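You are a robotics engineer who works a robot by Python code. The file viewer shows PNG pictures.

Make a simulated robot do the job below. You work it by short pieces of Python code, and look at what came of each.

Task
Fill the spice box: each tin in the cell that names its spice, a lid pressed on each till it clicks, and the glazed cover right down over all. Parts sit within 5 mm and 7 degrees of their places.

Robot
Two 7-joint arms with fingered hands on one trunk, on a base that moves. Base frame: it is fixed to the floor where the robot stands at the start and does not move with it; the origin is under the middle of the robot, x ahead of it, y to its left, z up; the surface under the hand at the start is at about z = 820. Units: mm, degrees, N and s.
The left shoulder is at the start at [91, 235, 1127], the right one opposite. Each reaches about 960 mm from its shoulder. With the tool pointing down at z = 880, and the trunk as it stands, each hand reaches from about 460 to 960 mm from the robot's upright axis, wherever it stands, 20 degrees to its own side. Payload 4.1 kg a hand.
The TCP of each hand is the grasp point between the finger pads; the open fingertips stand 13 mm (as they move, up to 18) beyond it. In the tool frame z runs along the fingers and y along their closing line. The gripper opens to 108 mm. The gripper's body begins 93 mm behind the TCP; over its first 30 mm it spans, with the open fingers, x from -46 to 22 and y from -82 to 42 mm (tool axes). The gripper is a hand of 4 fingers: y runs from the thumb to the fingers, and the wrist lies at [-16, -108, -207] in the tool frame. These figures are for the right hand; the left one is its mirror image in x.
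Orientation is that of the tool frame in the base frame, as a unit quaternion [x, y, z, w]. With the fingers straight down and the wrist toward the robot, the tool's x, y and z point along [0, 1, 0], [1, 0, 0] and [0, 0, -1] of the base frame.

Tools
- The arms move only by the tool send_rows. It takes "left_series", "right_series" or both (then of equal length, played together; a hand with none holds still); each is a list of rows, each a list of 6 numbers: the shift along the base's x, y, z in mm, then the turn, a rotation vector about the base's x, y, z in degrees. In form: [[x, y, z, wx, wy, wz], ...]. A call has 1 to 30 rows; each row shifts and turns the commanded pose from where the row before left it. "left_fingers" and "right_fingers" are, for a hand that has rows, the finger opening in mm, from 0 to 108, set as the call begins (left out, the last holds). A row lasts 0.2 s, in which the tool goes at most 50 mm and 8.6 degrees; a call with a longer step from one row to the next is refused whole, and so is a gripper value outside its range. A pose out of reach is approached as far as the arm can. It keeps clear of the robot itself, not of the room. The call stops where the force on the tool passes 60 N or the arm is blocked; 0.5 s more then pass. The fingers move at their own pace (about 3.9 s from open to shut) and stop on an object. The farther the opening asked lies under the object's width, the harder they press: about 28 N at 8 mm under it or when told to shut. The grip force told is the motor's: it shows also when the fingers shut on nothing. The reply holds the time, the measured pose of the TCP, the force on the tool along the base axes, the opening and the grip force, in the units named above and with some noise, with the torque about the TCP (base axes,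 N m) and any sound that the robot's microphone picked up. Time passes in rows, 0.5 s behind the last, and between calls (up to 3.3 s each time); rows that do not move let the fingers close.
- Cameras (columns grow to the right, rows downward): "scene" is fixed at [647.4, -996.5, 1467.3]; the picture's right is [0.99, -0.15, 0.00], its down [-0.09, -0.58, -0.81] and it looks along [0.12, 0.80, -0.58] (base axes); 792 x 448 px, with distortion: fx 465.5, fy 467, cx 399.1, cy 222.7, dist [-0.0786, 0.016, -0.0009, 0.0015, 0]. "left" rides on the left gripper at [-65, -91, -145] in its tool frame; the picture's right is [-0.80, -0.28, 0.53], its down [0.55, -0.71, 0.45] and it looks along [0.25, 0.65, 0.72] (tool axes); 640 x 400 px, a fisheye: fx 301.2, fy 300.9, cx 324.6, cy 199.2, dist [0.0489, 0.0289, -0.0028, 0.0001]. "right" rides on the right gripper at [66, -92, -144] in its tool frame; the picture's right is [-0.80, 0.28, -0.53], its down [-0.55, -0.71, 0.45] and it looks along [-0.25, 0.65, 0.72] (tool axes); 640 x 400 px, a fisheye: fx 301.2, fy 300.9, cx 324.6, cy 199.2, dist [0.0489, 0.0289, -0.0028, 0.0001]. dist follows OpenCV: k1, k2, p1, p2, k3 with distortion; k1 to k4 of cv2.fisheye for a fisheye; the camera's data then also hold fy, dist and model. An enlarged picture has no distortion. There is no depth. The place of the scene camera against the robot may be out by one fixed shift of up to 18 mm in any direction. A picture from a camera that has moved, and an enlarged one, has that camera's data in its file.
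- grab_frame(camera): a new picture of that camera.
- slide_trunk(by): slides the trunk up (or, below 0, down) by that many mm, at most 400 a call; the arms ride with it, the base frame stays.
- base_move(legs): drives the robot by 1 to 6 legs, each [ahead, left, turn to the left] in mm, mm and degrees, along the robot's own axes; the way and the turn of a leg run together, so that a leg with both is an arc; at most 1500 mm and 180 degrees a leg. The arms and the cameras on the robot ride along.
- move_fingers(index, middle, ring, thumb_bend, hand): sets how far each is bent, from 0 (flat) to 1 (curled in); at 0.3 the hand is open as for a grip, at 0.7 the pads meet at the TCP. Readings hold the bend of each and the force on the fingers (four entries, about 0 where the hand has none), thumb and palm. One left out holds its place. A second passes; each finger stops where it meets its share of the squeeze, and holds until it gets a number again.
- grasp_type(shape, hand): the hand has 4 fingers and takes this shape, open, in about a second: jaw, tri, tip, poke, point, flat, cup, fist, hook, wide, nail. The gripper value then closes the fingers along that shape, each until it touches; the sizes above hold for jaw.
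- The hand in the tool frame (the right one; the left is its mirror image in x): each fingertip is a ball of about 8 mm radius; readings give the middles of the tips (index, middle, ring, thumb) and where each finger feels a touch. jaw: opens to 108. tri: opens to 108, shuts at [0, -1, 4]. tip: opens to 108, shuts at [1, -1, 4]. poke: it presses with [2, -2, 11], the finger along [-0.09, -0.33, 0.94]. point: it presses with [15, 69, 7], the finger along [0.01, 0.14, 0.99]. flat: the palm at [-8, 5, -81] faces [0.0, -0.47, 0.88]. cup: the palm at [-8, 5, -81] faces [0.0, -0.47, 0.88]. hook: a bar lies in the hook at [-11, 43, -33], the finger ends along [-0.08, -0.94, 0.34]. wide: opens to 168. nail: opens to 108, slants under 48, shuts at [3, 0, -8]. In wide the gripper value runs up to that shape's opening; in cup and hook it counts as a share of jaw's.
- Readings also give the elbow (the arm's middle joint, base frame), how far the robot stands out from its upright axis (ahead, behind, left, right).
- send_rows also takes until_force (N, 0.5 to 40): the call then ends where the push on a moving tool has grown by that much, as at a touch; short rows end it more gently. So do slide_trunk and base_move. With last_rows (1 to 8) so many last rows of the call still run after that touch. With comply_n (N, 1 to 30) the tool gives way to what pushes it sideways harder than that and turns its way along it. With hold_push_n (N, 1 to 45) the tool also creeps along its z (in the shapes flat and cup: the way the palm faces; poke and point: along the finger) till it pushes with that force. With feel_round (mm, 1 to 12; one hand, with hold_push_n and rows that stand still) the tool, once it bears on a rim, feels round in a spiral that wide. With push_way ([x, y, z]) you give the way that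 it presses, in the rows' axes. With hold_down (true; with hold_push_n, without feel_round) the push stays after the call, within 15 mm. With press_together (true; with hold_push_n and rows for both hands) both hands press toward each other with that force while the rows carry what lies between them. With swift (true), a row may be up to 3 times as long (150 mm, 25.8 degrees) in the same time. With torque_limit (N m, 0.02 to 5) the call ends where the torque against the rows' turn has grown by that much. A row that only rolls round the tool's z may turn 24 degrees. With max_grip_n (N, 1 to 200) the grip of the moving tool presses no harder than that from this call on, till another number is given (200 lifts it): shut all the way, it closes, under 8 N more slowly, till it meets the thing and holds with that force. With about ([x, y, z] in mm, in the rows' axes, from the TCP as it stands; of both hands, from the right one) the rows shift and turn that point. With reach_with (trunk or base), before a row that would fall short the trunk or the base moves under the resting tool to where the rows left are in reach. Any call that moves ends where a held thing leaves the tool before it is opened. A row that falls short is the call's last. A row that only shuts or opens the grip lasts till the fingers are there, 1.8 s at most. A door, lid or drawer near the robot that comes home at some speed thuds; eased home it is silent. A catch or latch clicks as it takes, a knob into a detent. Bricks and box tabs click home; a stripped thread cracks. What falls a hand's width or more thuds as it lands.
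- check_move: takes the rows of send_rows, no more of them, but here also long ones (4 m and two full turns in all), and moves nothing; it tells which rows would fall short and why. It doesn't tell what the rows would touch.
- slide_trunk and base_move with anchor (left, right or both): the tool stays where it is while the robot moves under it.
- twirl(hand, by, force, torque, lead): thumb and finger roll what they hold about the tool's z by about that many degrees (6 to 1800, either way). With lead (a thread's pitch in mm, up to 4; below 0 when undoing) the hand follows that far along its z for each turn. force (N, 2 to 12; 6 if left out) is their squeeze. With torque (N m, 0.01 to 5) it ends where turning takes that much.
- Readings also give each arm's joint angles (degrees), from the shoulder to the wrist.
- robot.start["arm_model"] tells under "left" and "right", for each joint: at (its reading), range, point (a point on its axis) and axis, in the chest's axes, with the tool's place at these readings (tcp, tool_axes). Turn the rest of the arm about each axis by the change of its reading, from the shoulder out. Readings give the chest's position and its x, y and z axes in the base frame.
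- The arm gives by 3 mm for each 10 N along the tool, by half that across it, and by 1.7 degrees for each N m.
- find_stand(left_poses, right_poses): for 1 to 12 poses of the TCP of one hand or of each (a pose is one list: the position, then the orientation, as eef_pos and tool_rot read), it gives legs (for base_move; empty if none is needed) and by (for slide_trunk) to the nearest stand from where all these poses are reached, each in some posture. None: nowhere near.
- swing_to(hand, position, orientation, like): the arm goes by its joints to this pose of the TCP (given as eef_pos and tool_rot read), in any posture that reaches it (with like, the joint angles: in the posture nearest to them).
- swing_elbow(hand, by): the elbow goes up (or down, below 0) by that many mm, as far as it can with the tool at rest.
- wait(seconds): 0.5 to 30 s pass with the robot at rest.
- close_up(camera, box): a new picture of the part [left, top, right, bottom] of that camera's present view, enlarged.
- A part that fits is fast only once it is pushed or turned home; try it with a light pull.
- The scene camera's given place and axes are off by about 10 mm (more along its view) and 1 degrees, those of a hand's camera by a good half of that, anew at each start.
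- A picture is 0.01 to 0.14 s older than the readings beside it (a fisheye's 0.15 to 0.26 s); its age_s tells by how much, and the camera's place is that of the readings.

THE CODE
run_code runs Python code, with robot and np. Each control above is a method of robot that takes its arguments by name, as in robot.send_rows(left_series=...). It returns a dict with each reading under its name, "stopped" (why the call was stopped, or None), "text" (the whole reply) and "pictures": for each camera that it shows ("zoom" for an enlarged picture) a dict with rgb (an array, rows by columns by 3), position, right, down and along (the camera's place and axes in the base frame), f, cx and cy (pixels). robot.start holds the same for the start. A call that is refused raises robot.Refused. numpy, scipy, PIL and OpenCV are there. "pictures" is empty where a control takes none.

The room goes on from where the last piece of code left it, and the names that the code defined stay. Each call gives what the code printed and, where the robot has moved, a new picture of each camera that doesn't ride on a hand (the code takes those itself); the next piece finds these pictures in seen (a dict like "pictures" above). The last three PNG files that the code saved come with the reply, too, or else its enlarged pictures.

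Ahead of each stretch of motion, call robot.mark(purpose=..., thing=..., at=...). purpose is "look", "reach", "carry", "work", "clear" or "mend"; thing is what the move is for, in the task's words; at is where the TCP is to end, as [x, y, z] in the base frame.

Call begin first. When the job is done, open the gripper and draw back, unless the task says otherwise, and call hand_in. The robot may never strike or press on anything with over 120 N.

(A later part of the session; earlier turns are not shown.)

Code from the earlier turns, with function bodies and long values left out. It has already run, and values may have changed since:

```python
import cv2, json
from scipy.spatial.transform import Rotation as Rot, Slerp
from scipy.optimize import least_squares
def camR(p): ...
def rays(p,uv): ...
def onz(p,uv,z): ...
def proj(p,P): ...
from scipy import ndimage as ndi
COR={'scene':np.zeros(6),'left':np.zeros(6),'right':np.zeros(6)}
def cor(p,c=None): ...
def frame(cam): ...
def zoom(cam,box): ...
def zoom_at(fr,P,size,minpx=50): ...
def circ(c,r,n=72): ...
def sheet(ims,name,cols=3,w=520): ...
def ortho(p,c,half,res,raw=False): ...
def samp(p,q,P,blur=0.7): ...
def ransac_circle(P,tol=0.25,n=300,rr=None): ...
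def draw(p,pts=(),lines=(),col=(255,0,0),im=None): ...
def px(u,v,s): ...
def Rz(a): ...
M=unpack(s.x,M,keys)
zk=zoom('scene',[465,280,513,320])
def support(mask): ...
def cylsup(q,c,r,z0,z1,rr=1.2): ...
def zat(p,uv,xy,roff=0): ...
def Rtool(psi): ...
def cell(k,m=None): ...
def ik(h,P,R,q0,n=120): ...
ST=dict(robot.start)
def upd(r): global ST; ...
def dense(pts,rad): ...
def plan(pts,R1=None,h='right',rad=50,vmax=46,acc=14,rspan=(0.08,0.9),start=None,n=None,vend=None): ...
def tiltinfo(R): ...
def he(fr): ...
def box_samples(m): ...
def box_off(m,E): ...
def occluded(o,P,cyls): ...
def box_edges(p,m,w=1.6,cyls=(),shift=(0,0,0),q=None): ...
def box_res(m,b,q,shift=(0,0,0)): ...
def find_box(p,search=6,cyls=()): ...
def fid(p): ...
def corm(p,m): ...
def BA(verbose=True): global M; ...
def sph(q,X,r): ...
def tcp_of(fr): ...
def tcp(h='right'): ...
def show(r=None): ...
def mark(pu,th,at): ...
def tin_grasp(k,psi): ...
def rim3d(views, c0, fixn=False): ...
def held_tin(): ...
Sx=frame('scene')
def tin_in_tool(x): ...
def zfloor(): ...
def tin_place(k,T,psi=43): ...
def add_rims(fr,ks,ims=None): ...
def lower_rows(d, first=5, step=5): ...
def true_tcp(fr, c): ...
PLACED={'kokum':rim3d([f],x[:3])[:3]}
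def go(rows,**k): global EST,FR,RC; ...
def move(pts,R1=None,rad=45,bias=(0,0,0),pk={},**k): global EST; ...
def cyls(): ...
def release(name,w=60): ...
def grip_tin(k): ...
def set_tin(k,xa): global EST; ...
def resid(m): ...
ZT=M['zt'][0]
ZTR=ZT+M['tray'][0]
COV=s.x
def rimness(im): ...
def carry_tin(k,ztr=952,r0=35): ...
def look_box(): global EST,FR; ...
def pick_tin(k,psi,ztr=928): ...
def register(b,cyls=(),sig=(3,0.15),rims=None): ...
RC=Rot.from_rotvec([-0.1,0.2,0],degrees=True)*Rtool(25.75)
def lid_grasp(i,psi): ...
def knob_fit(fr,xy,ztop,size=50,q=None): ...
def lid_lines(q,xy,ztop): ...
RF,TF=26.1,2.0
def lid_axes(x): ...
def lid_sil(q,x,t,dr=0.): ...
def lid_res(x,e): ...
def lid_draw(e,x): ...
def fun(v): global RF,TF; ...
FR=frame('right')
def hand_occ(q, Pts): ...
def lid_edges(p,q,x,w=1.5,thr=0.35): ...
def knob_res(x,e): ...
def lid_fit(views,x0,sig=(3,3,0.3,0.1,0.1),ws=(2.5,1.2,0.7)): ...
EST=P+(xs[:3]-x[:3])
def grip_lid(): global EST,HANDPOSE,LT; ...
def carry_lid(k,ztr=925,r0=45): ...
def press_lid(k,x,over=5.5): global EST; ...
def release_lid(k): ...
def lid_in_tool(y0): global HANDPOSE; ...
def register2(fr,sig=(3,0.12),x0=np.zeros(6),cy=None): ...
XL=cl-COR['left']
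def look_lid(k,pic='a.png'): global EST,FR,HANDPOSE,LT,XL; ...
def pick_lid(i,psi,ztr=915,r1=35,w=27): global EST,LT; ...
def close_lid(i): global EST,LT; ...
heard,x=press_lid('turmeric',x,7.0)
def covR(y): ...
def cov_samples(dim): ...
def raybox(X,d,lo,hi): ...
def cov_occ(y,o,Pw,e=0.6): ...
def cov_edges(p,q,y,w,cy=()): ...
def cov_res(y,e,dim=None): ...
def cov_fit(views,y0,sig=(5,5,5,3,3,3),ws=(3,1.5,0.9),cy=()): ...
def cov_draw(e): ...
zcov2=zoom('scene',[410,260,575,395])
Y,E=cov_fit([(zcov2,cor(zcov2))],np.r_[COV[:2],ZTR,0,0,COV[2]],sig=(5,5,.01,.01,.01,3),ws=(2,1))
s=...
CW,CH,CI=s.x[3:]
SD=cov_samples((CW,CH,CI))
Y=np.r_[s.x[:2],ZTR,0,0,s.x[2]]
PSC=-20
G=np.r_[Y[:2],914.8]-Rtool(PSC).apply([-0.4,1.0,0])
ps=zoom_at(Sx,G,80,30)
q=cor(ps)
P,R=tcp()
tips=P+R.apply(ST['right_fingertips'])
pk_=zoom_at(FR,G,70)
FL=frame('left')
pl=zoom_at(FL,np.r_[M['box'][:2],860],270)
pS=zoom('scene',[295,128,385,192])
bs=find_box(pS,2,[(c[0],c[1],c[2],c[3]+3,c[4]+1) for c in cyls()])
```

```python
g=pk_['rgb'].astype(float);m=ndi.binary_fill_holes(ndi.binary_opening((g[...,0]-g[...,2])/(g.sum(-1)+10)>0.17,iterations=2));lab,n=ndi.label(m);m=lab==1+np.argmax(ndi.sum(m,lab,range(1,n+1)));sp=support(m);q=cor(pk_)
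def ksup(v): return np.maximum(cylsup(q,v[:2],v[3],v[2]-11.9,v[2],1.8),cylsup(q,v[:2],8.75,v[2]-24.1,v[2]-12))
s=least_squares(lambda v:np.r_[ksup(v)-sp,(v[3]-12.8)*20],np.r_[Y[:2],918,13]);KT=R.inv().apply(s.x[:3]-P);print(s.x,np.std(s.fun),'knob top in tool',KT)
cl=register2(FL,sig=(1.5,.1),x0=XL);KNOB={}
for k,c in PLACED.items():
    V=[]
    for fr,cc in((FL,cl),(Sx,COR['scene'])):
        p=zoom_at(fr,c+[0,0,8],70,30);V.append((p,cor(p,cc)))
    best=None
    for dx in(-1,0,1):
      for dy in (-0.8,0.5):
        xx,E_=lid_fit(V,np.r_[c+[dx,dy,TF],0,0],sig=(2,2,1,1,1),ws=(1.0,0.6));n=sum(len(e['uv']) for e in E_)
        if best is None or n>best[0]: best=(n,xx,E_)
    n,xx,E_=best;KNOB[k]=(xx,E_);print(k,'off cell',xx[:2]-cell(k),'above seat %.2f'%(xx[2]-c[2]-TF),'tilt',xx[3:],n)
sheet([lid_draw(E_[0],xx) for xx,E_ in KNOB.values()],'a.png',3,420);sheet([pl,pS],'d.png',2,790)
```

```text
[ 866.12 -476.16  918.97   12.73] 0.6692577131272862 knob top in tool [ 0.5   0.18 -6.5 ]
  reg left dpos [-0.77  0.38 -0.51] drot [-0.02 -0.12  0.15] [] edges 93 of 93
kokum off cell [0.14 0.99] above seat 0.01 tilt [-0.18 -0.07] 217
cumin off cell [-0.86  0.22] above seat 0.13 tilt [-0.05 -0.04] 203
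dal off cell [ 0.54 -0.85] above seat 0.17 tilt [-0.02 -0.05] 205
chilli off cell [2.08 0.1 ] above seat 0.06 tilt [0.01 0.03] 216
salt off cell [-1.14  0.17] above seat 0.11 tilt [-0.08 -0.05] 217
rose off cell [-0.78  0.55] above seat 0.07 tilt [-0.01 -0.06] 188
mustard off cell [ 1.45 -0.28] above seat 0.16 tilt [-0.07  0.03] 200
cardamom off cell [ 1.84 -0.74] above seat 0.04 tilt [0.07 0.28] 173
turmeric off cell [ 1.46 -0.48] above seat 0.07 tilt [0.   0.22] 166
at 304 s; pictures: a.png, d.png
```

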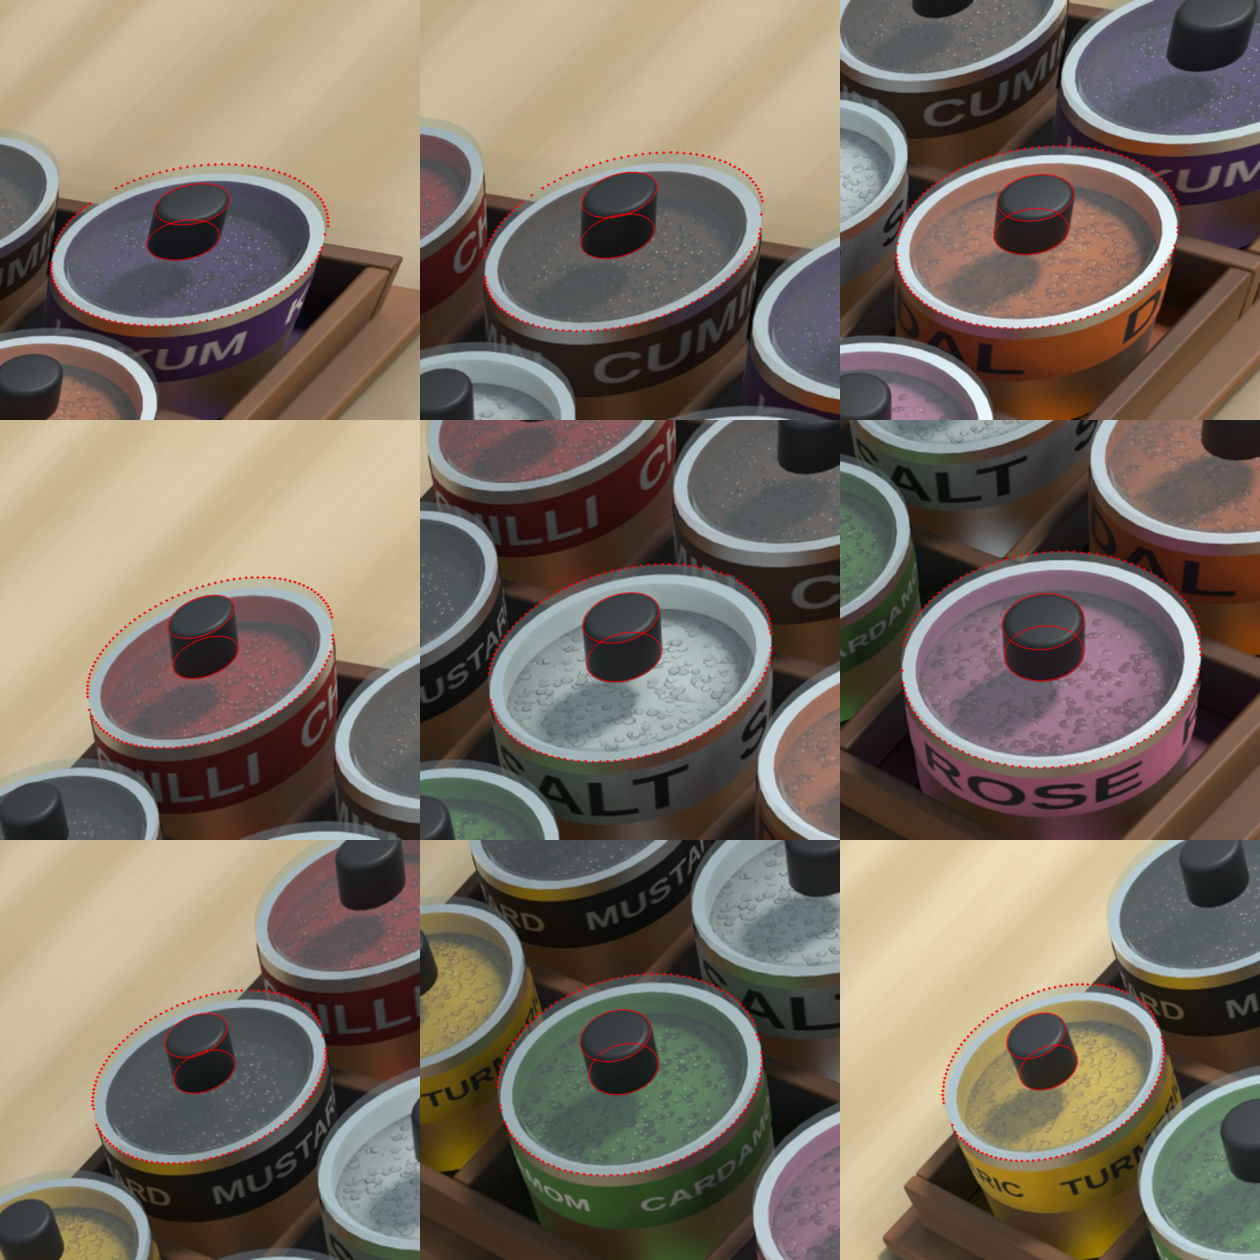

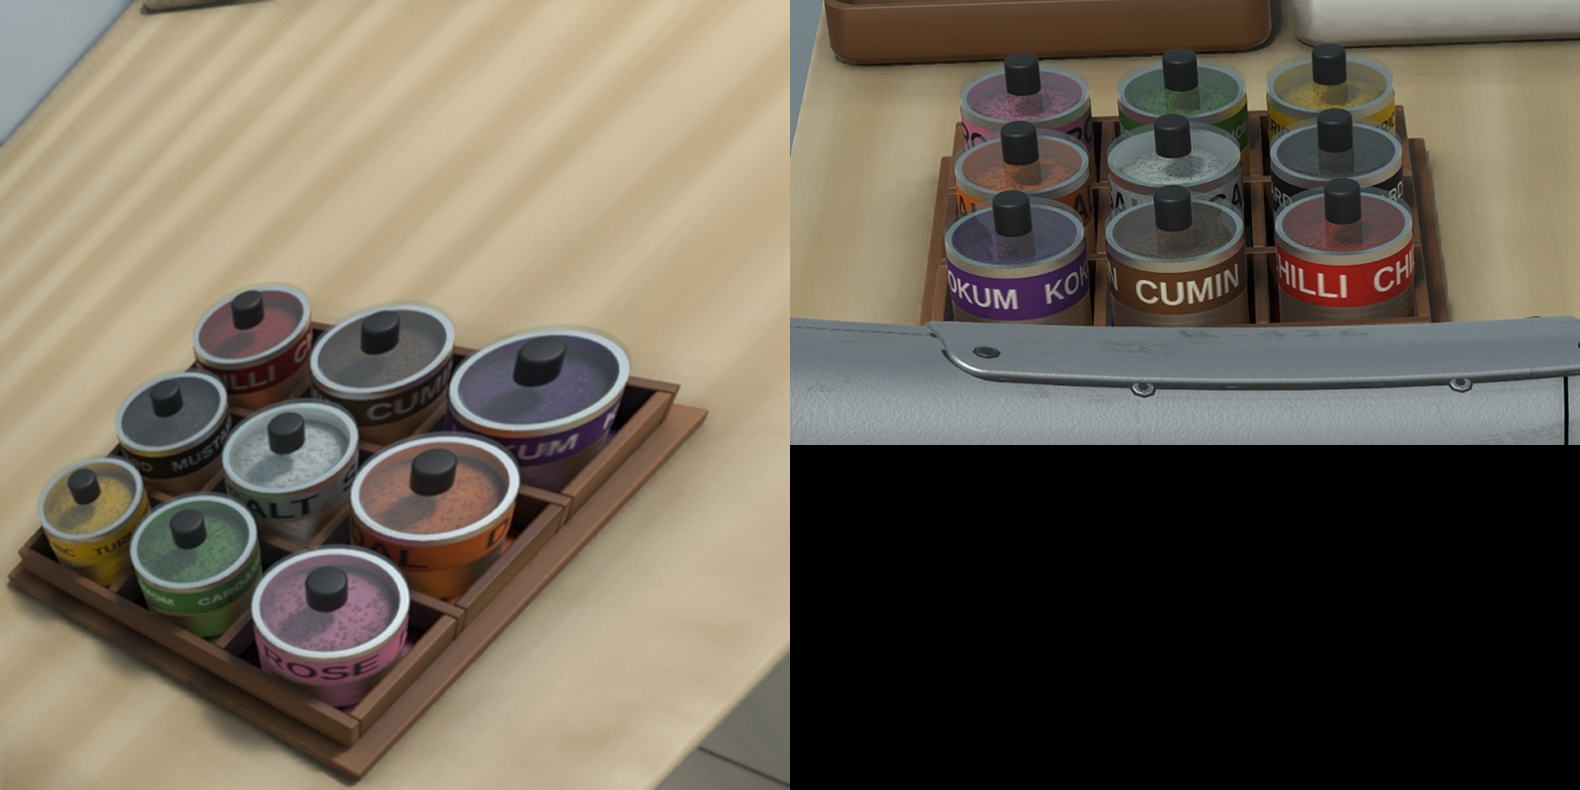

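```python
EST=np.r_[Y[:2],918.2]-R.apply(KT);d=R.apply(KT-[-0.4,0.8,-4.8]);print(EST,d)
r=go([[*d,0,0,0]]+[[0]*6]*6,right_fingers=6,max_grip_n=24);print(ST['right_finger forces'],ST['right_fingertips'])
HANDPOSE=tcp();zcov2=zoom('scene',[410,260,575,395])
Y1,E=cov_fit([(zcov2,cor(zcov2))],Y,sig=(5,5,.5,1,1,3),ws=(3,1.5,1))
pr=zoom_at(FR,Y[:3]+[0,0,50],300);Yr,Er=cov_fit([(pr,cor(pr))],Y1+np.r_[tcp()[0]-EST,0,0,0],ws=(3,1.5,1))
sheet([cov_draw(Er[0]),zoom_at(FR,G,70)],'a.png',2,780)
```

```text
[ 867.92 -479.74  911.7 ] [-0.28  1.05  1.71]
t 305.4 P [ 865.62 -476.57  913.84] (read [0.1 0.3 0.1]) psi -19.7 tilt [-0.03  0.2 ] F [0.5, 0.1, 0.0] w 20.9 g 16.6 stop None {'left_mean force': [0.21, 0.02, -0.15], 'right_mean force': [0.29, 0.36, 0.22], 'right_touch': [[5.8, 10.8, 3.9], [-8.2, 13.5, 4.2], None, [-1.2, -10.6, 2.4]]}
[5.0, 7.2, 0.0, 0.0, 12.1, 0.0] [[9.6, 14.2, 2.7], [-9.8, 18.2, 4.2], [-26.3, -6.0, -69.3], [-0.3, -16.4, 2.2]]
  cover [ 867.83 -479.57  825.11    0.02    0.01   -4.66] [(135, 146)]
  cover [ 866.65 -479.49  823.85    0.02    0.02   -4.61] [(94, 101)]
at 305 s; pictures: scene, a.png
```

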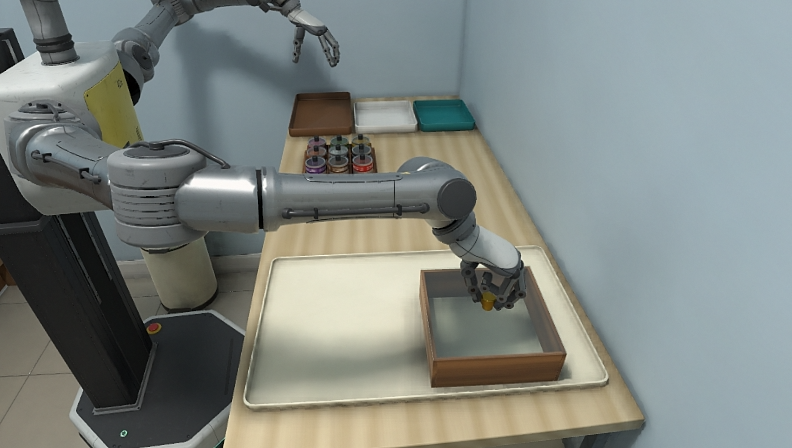

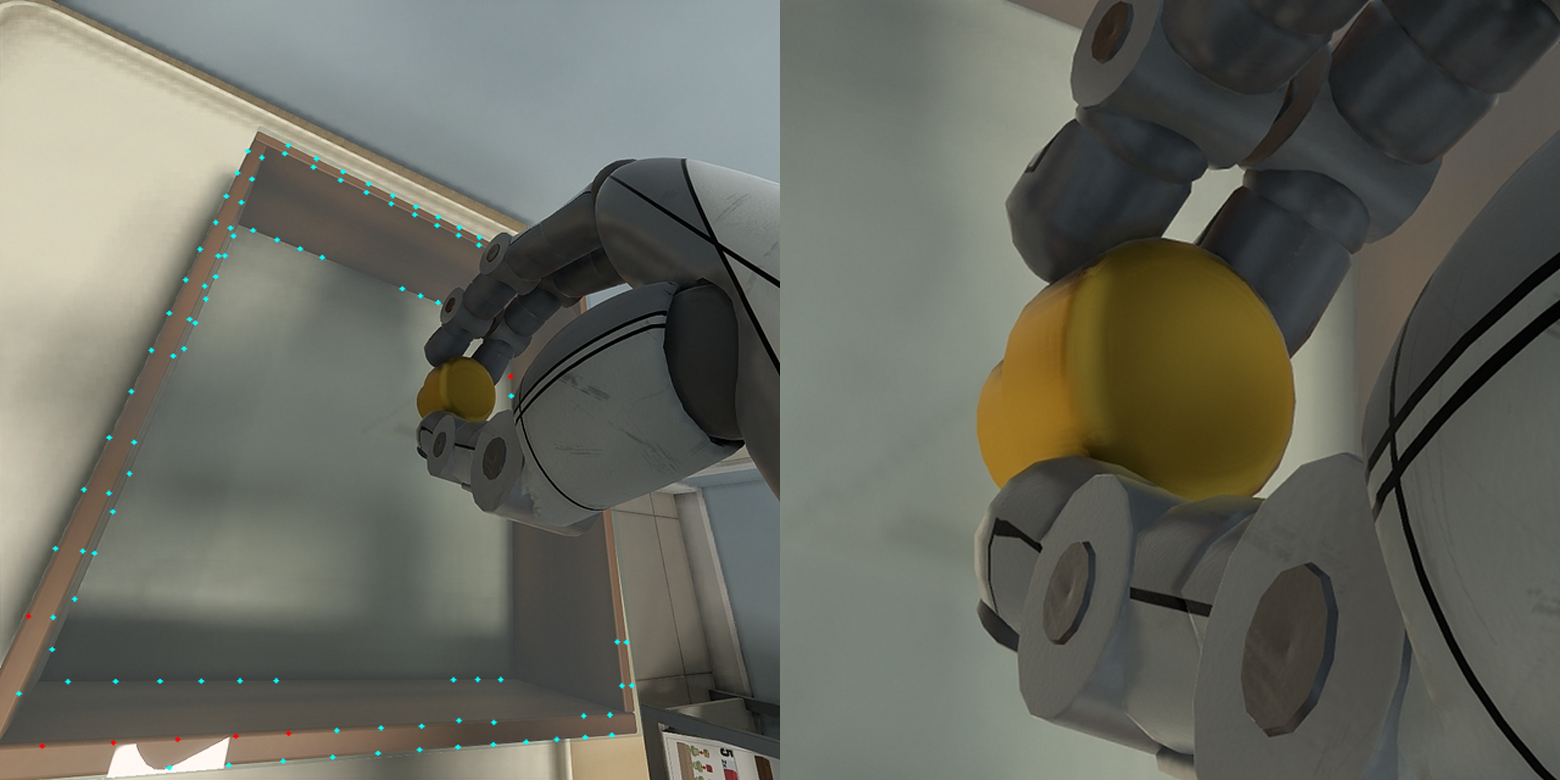

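```python
P,R=tcp();EST=P+Y1[:3]-Yr[:3]
def cov_in_tool(y,P,R): return R.inv().apply(y[:3]-P),R.inv()*Rot.from_matrix(covR(y))
def cov_from_tool(CT,P,R):
    A=(R*CT[1]).as_matrix();return np.r_[P+R.apply(CT[0]),np.degrees(A[:2,2]),np.degrees(np.arctan2(A[1,0],A[0,0]))]
CT=cov_in_tool(Yr,P,R);print(CT[0])
ZB=zfloor()
mark('carry','glazed cover',[*M['box'][:2],ZB+CT[0][2]])
r=go([[0,0,z,0,0,0] for z in(0,1,3,6,8,7,5)])
def cov_right(ws=(4,2,1)):
    global HANDPOSE,CT
    HANDPOSE=P,R=tcp();y=cov_from_tool(CT,P,R);pr=zoom_at(FR,y[:3]+[0,0,50],300);y,E=cov_fit([(pr,cor(pr))],y,ws=ws);CT=cov_in_tool(y,P,R);print('  in tool',CT[0]);return y,E
Yr,Er=cov_right();print(ST['right_finger forces'])
zc2=zoom('scene',[405,240,585,395]);Y1,E=cov_fit([(zc2,cor(zc2))],Yr,ws=(4,2,1))
sheet([cov_draw(Er[0]),cov_draw(E[0])],'a.png',2,780)
```

```text
[-2.68  2.11 89.98]
t 307.3 P [ 866.99 -478.94  943.92] (read [0.  3.  0.1]) psi -19.8 tilt [0.01 0.18] F [-0.4, 0.3, -2.5] w 18.5 g 24.2 stop None {'right_touch': [[5.8, 11.0, 3.8], [-7.3, 13.7, 4.0], None, [-0.5, -10.5, 2.7]]}
  cover [ 866.23 -480.68  853.39    1.32   -0.82   -4.88] [(105, 113)]
  in tool [-2.17 -0.05 90.53]
[10.6, 13.2, 0.0, 0.1, 19.3, 0.0]
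  cover [ 866.37 -479.82  854.72    1.6    -0.43   -4.96] [(143, 154)]
at 307 s; pictures: scene, a.png
```

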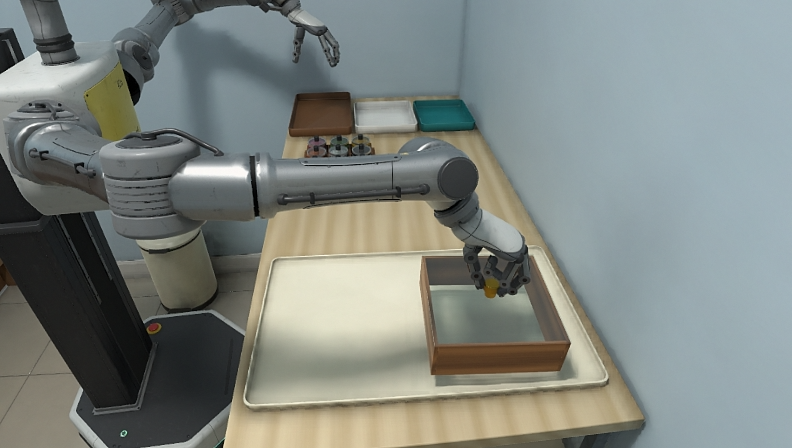

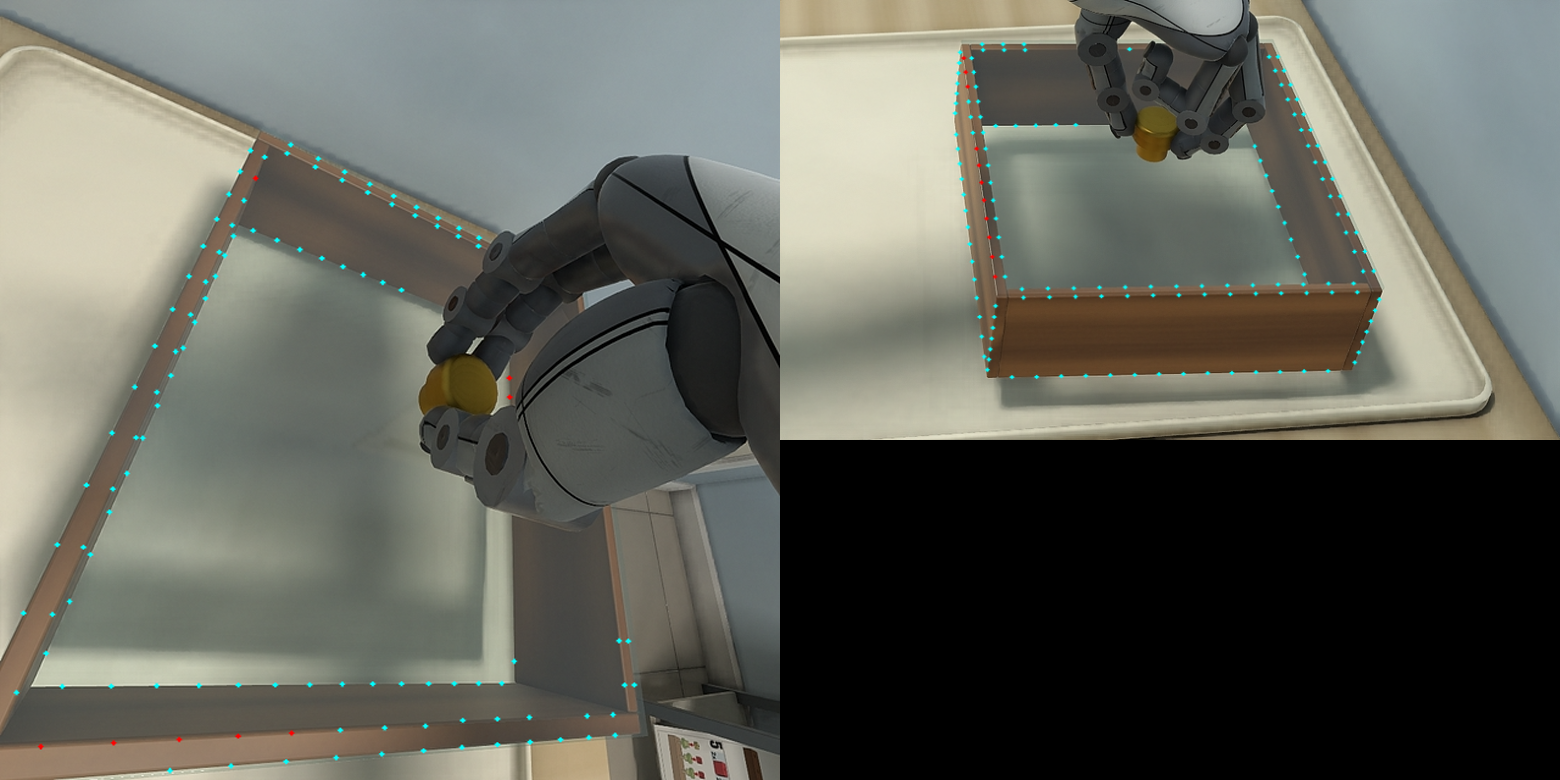

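```python
Rt=Rot.from_euler('z',M['box'][2],degrees=True)*CT[1].inv();P,R=tcp();Rcmd=Rt*R.inv()*RC
def tcp_for(z): return np.r_[M['box'][:2],z]-Rt.apply(CT[0])
EST=P+Y1[:3]-Yr[:3];top=tcp_for(918);w1=EST+(top-EST)*0.22;w1[2]=top[2]-8
move([w1,top,tcp_for(886)],Rcmd,rad=[120,22],bias=[0.5,-1.0,0.5],pk=dict(vmax=40,acc=7,vend=5))
print(ST['right_finger forces'],ST['right_joint angles'])
for k in PLACED: PLACED[k]=np.r_[KNOB[k][0][:2],PLACED[k][2]]
def cyl2(): return [(c[0],c[1],c[2]-45,c[2]+3,27.5) for c in PLACED.values()]+[(c[0],c[1],c[2]+3,c[2]+17,8) for c in PLACED.values()]
def plate_edges(p,q,y,w):
    # outline of the box: plate top and bottom edges, outer wall top edges
    S=[];Dr=[];A=Rz(M['box'][2]);bw,pw,ph,th=M['bdim'];o=q['position'];c=np.r_[M['box'][:2],ZT]
    for k in range(4):
        B=A@Rz(90*k);face=(o-c)@B[:,0]>pw
        for w_,z in([(pw,ph),(pw,0),(bw,th),(bw-M['wt'][0],th)] if face else [(pw,ph),(bw,th),(bw-M['wt'][0],th)]):
            for s_ in np.linspace(-84,84,12): S.append(c+B@[w_,s_,z]);Dr.append(B[:,1])
    Pw=np.array(S);Dw=np.array(Dr);v=Pw-o;v/=np.linalg.norm(v,axis=1)[:,None];n=np.cross(v,Dw);n/=np.linalg.norm(n,axis=1)[:,None];d=np.linspace(-w,w,41)
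    im=np.mean([samp(p,q,Pw[:,None]+n[:,None]*d[None,:,None]+Dw[:,None]*s_) for s_ in(-3,-1.5,0,1.5,3)],0)
    g=np.linalg.norm(ndi.gaussian_filter1d(im,max(1.5,.25/(d[1]-d[0])),axis=1,order=1),axis=-1)/(d[1]-d[0]);ok=~np.isnan(g).any(1);g=np.nan_to_num(g);j=g.argmax(1);ok&=(j>1)&(j<39)&(g.max(1)>14)
    ok&=~cov_occ(y,o,Pw,-1.5)&~hand_occ(q,Pw)&~occluded(o,Pw,cyl2())&~raybox((Pw-c)@A,(o-Pw)@A,np.array([-bw+.3,-bw+.3,ph]),np.array([bw-.3,bw-.3,th-.3]))
    return dict(P=Pw[ok],D=Dw[ok],uv=proj(q,(Pw+n*d[j][:,None])[ok]))
def reg_plate(p,y,x0=np.zeros(6),sig=(1.5,.08)):
    c0=COR[p['cam']];x=np.array(x0,float)
    for w in(2.5,1.2,.8):
        e=plate_edges(p,cor(p,c0+x),y,w)
        def rr(x):
            q=cor(p,c0+x);n=np.cross(rays(q,e['uv']),e['D']);n/=np.linalg.norm(n,axis=1)[:,None];return ((e['P']-q['position'])*n).sum(1)
        def fun(x): r=rr(x)/.3;return np.r_[np.sign(r)*np.sqrt(np.log1p(r*r)),(x-x0)/np.repeat(sig,3)]
        x=least_squares(fun,x,x_scale='jac').x
    q0,q1=cor(p,c0),cor(p,c0+x);c=np.r_[M['box'][:2],850]
    print('  reg',p['cam'],'shift at box',q1['position']+camR(q1)@camR(q0).T@(c-q0['position'])-c,(np.abs(rr(x))<.5).sum(),'of',len(e['uv']));return c0+x,e
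XL=cl-COR['left']
def look_cover():
    global FR,EST
    FR=frame('right');Yr,Er=cov_right();c=np.r_[M['box'][:2],(Yr[2]+70+825)/2]
    FL=frame('left');pl=zoom_at(FL,c,320);pS=zoom_at(Sx,c,250)
    cl,el=reg_plate(pl,Yr,XL);cs,es=reg_plate(pS,Yr,sig=(.5,.02))
    Yl,El=cov_fit([(pl,cor(pl,cl))],Yr,cy=cyl2());Ya,Ea=cov_fit([(pl,cor(pl,cl)),(pS,cor(pS,cs))],Yl,cy=cyl2(),ws=(2,1.2,.9))
    cr,er=reg_plate(Er[0]['p'],Yr,sig=(3,.1))
    sheet([draw(e['p'],b_['uv'],col=(255,255,0),im=cov_draw(e)) for e,b_ in((Er[0],er),(Ea[0],el),(Ea[1],es))],'a.png',2,780)
    print('cover - place',Ya-np.r_[M['box'][:2],ZB,0,0,M['box'][2]]);EST=tcp()[0]+Ya[:3]-Yr[:3];return Ya,Yr
Ya,Yr=look_cover()
```

```text
t 313.8 P [640.27 165.83 977.57] (read [-0.3  0.4 -1. ]) psi -17.0 tilt [ 1.46 -0.74] F [0.0, 0.1, -3.0] w 18.3 g 24.0 stop None {'right_touch': [[5.8, 10.0, 3.4], [-8.3, 12.9, 3.8], None, [-0.6, -9.7, 2.0]]}
[8.6, 11.9, 0.1, 0.0, 19.0, 0.0] [111.4, 12.0, -85.0, 72.9, -105.6, 90.1, -76.9]
  cover [641.41 162.33 887.15  -0.     0.23  -2.66] [(94, 100)]
  in tool [-2.57 -0.43 90.46]
  reg left shift at box [0.61 0.46 0.09] 32 of 32
  reg scene shift at box [-0.02  0.33 -0.02] 59 of 59
  cover [643.31 165.5  887.45   0.02   0.19  -2.53] [(142, 142)]
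  cover [642.43 166.2  888.12   0.19  -0.09  -2.6 ] [(134, 142), (74, 97)]
  reg right shift at box [ 0.67  1.47 -0.9 ] 23 of 23
cover - place [-0.04  2.96 60.2   0.19 -0.09 -0.75]
at 314 s; pictures: scene, a.png
```

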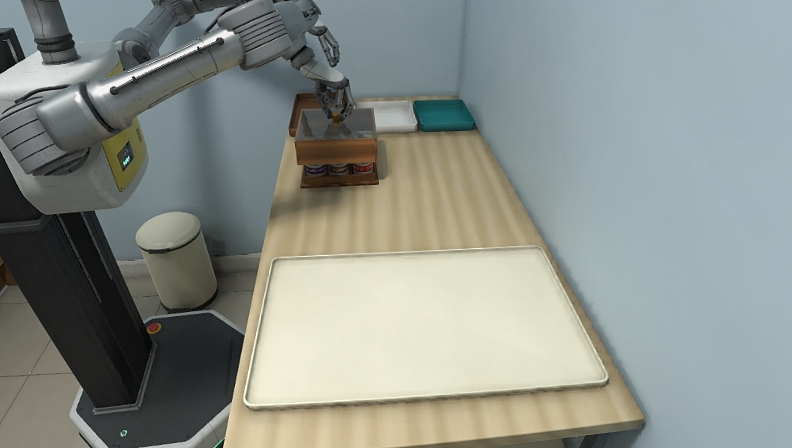

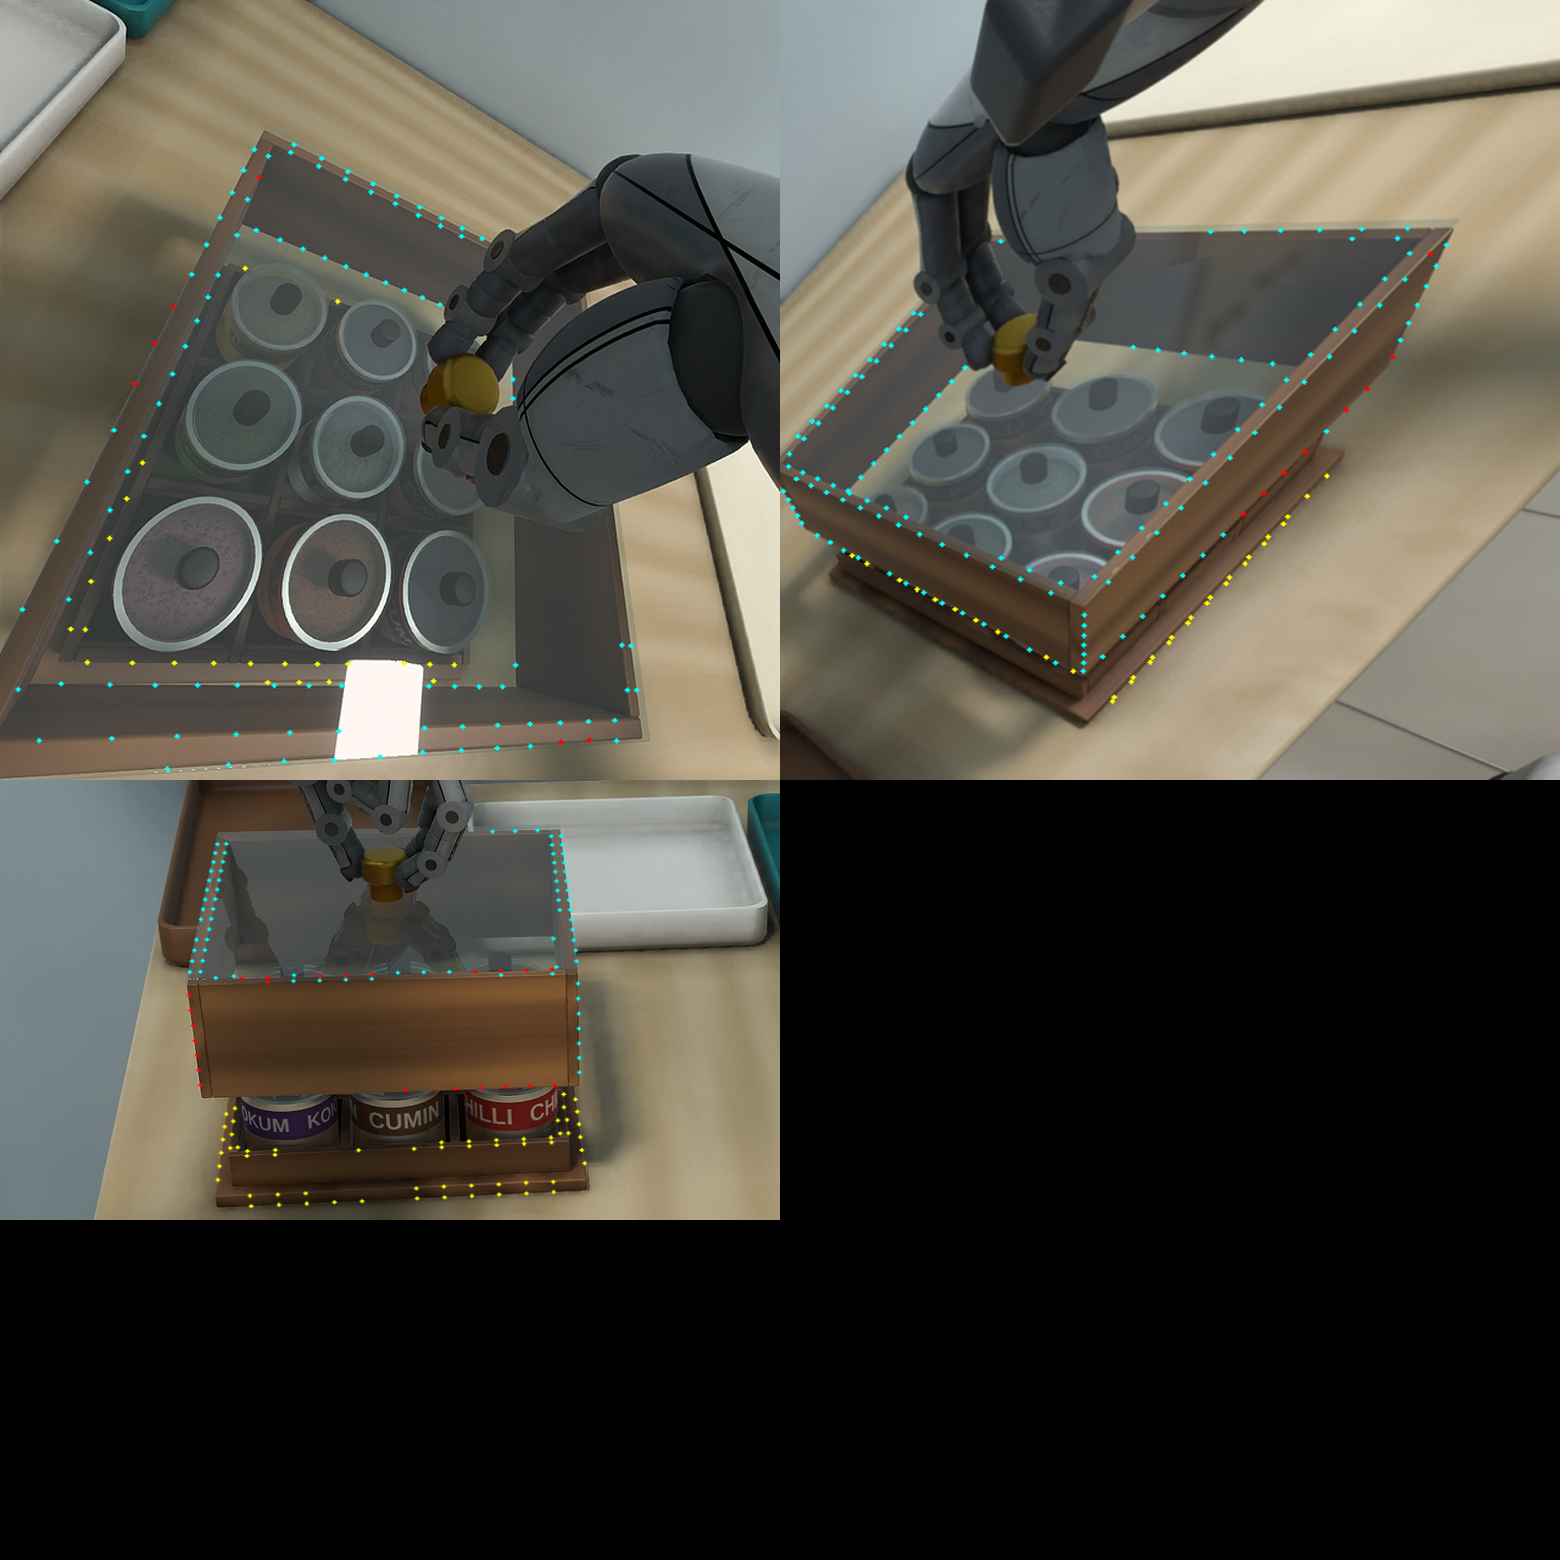

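```python
def reg_rims(fr,y,x0=np.zeros(6),sig=(3,.1)):
    c0=COR[fr['cam']];Fs=[]
    for k,c in PLACED.items():
        try:
            p=zoom_at(fr,c,75,30);q=cor(p)
            if cov_occ(y,q['position'],c[None])[0] or hand_occ(q,c[None])[0]: continue
            im,X,Y_=ortho(p,c,36,0.3);g=im.mean(-1).astype(np.float32);n=int(30/.3);gg=np.arange(-n,n+1)*.3;rr=np.hypot(*np.meshgrid(gg,gg))
            k1=((rr>23.5)&(rr<26)).astype(np.float32);k2=(((rr>21)&(rr<23.2))|((rr>26.6)&(rr<28))).astype(np.float32)
            s_=cv2.matchTemplate(g,k1/k1.sum()-k2/k2.sum(),cv2.TM_CCORR);i,j=np.unravel_index(s_.argmax(),s_.shape);a,b=X[i+n,j+n],Y_[i+n,j+n]
            t=np.linspace(0,2*np.pi,90,endpoint=False);d=np.arange(-1.2,1.21,.05)
            Pp=np.stack([a+np.outer(np.cos(t),23.44+d),b+np.outer(np.sin(t),23.44+d),np.full((90,len(d)),c[2])],-1)
            gr=np.nan_to_num(ndi.gaussian_filter1d(samp(p,q,Pp).mean(-1),3,axis=1,order=1));j=gr.argmax(1);Ee=Pp[np.arange(90),j][(gr.max(1)>.4)&(j>1)&(j<len(d)-2)]
            a,b,r_,m=ransac_circle(Ee,.25,rr=(22,25))
            if m.sum()>50 and abs(r_-23.44)<.5: Fs.append((k,c,p,proj(q,Ee[m])[::5]))
        except Exception as e: pass
    def fun(x):
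        r=np.concatenate([(np.linalg.norm(onz(cor(p,c0+x),uv,c[2])-c,axis=1)-M['ri'][0])/.3 for k,c,p,uv in Fs]);return np.r_[r,(x-x0)/np.repeat(sig,3)]
    s=least_squares(fun,x0,x_scale='jac',loss='soft_l1');print('  rims',fr['cam'],[f[0][:3] for f in Fs],'rms %.2f'%(np.std(s.fun)*.3));return c0+s.x
def look_cover():
    global FR,EST
    FR=frame('right');Yr,Er=cov_right();c=np.r_[M['box'][:2],(Yr[2]+70+825)/2];pr=Er[0]['p']
    cr=reg_rims(FR,Yr);Y2,E2=cov_fit([(pr,cor(pr,cr))],Yr,cy=cyl2())
    FL=frame('left');pl=zoom_at(FL,c,320);pS=zoom_at(Sx,c,250)
    cl=reg_rims(FL,Y2,XL,(1.5,.08));Yl,El=cov_fit([(pl,cor(pl,cl))],Y2,cy=cyl2())
    Ya,Ea=cov_fit([(pr,cor(pr,cr)),(pl,cor(pl,cl)),(pS,cor(pS))],(Yl+Y2)/2,cy=cyl2(),ws=(1.5,1.2,.9))
    sheet([cov_draw(e) for e in Ea],'a.png',3,520)
    print('cover - place',Ya-np.r_[M['box'][:2],ZB,0,0,M['box'][2]]);EST=tcp()[0]+Ya[:3]-Yr[:3];return Ya,Yr
Ya,Yr=look_cover()
```

```text
cover [641.41 162.3  887.16   0.     0.26  -2.68] [(96, 103)]
  in tool [-2.61 -0.43 90.45]
  rims right ['kok', 'dal', 'sal', 'ros', 'mus', 'car'] rms 0.05
  cover [642.08 164.46 886.35   0.04   0.3   -2.65] [(103, 106)]
  rims left ['cum', 'dal', 'sal', 'mus'] rms 0.08
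  cover [642.33 164.08 886.33   0.06   0.19  -2.59] [(142, 142)]
  cover [641.96 164.51 886.89   0.19   0.18  -2.61] [(100, 104), (142, 142), (117, 120)]
cover - place [-0.51  1.27 58.97  0.19  0.18 -0.75]
at 314 s; pictures: a.png
```

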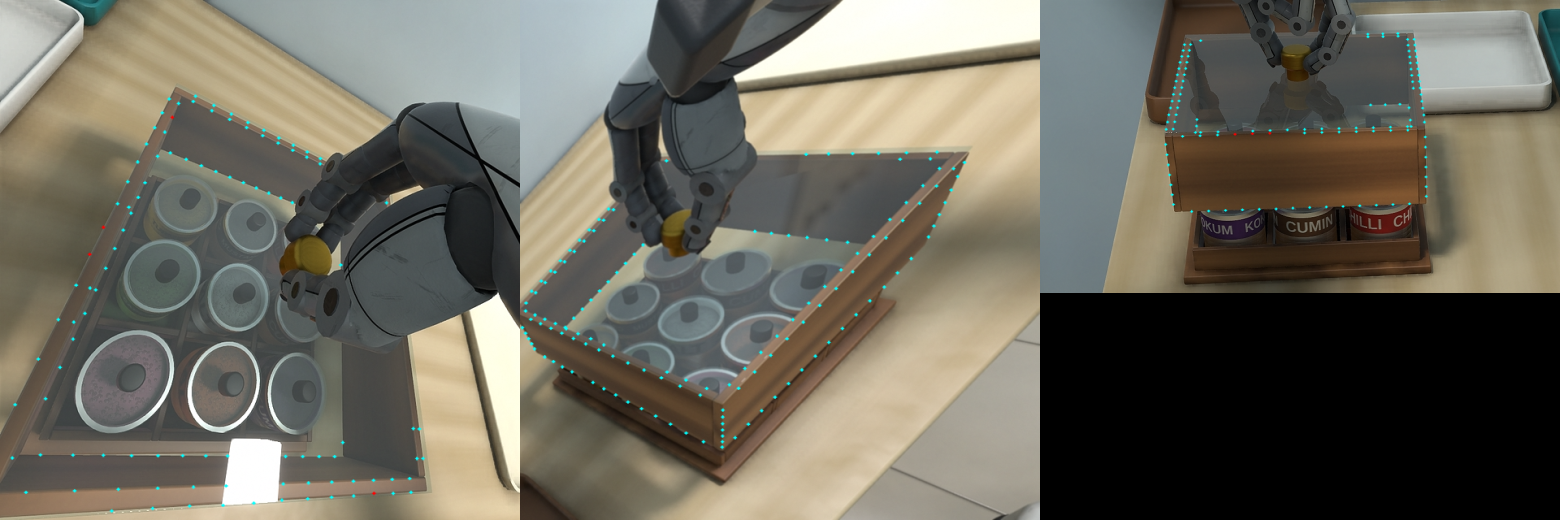

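```python
rows=[[0.25,-0.7,-2,0,0,0.45],[0.15,-0.45,-4,0,0,0.33]]+[[0,0,-5,0,0,0]]*4+[[0,0,-4,0,0,0],[0,0,-2.5,0,0,0],[0,0,-1,0,0,0]]
r=go(rows,until_force=4);assert not r['stopped']
Ya,Yr=look_cover();e=Ya-np.r_[M['box'][:2],ZB,0,0,M['box'][2]]
assert np.abs(e[:2]).max()<1.6 and np.abs(e[3:]).max()<0.6
rows=np.array(lower_rows(np.r_[-e[:2]*0.8,-e[2]-2.0],first=3,step=4));rows[0,5]=-e[5]
r=go(rows,until_force=7)
Ya,Yr=look_cover()
```

```text
t 316.1 P [641.81 163.9  943.35] (read [-1.5  0.1 -0.9]) psi -16.1 tilt [ 1.27 -0.8 ] F [0.4, -0.1, -3.3] w 18.3 g 24.3 stop None {'right_touch': [[5.3, 11.1, 4.3], [-8.3, 13.0, 4.4], None, [-1.7, -10.3, 2.9]]}
  cover [642.81 160.43 852.94   0.03   0.3   -1.82] [(93, 97)]
  in tool [-2.4  -0.35 90.45]
  rims right ['dal', 'sal', 'ros', 'mus', 'car', 'tur'] rms 0.05
  cover [642.96 161.31 853.34  -0.03   0.28  -1.86] [(96, 97)]
  rims left ['kok', 'dal', 'sal', 'mus', 'car'] rms 0.08
  cover [643.07 161.39 853.41   0.15   0.04  -1.88] [(128, 128)]
  cover [642.91 161.37 853.54   0.2    0.12  -1.91] [(98, 100), (128, 128), (116, 118)]
cover - place [ 0.44 -1.87 25.61  0.2   0.12 -0.05]
Traceback (most recent call last):
  File "code72", line 5, in <module>
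    assert np.abs(e[:2]).max()<1.6 and np.abs(e[3:]).max()<0.6
           ^^^^^^^^^^^^^^^^^^^^^^^^^^^^^^^^^^^^^^^^^^^^^^^^^^^
AssertionError
at 316 s; pictures: scene, a.png
```

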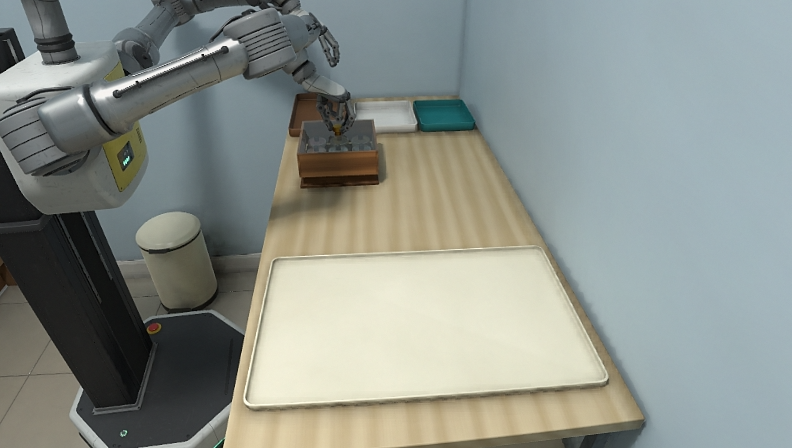

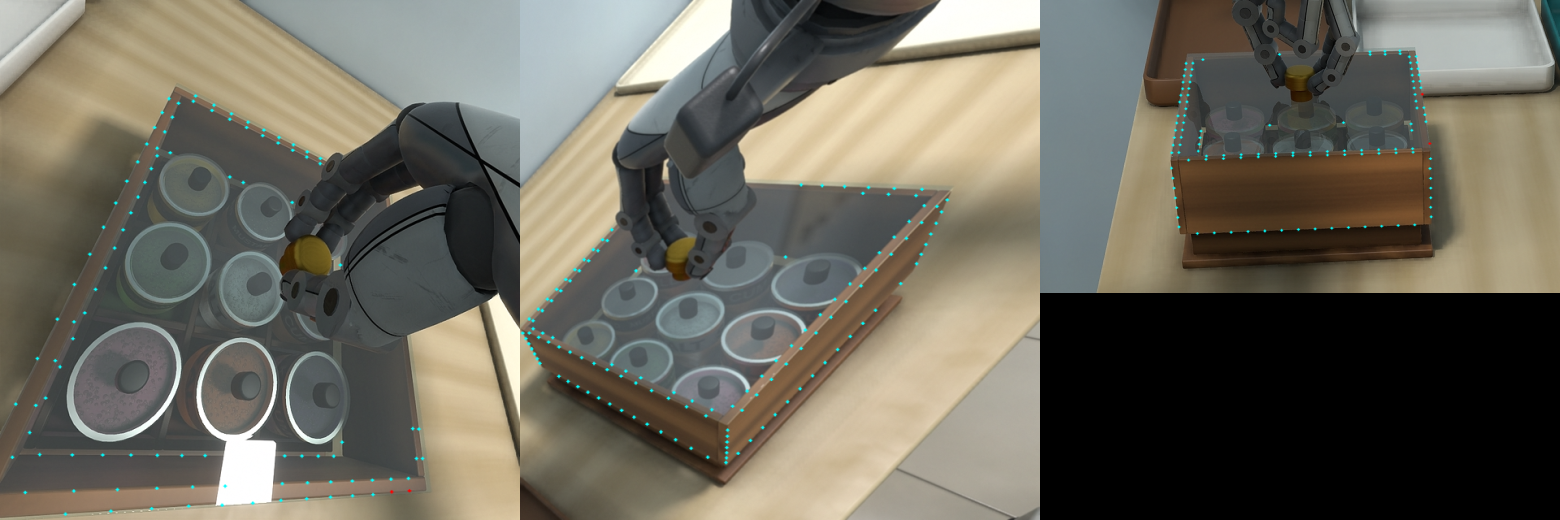

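```python
rows=np.array(lower_rows(np.r_[-e[:2]*0.85,-e[2]-2.0],first=2.5,step=4))
r=go(rows,until_force=7)
Ya,Yr=look_cover()
```

```text
t 319.0 P [641.22 165.45 919.41] (read [-0.9  1.9 -3.4]) psi -16.2 tilt [ 1.47 -0.8 ] F [0.2, -0.9, -1.5] w 17.4 g 24.1 stop stopped in row 10 (right hand): the force on the tool changed by as much as was asked; the commanded pose now lies on the row's line, as far along as the tool got {'right_touch': [[7.7, 9.6, 3.3], [-7.9, 12.8, 3.3], None, [-1.5, -11.1, 2.7]], 'stopped in row 10 (right hand)': "the force on the tool changed by as much as was asked; the commanded pose now lies on the row's line, as far along as the tool got"}
  cover [642.57 162.36 829.38  -0.24   0.13  -1.92] [(76, 77)]
  in tool [-2.02 -0.41 90.06]
  rims right ['dal', 'ros', 'mus', 'car', 'tur'] rms 0.05
  cover [642.54 164.4  828.77  -0.19   0.12  -1.86] [(78, 78)]
  rims left ['kok', 'dal', 'sal', 'ros', 'mus', 'car', 'tur'] rms 0.09
  cover [642.21 164.74 829.2    0.21  -0.25  -1.84] [(111, 111)]
  cover [642.36 164.44 829.1    0.13  -0.07  -1.85] [(76, 79), (112, 112), (111, 117)]
cover - place [-0.11  1.2   1.18  0.13 -0.07  0.  ]
at 319 s; pictures: scene, a.png
```

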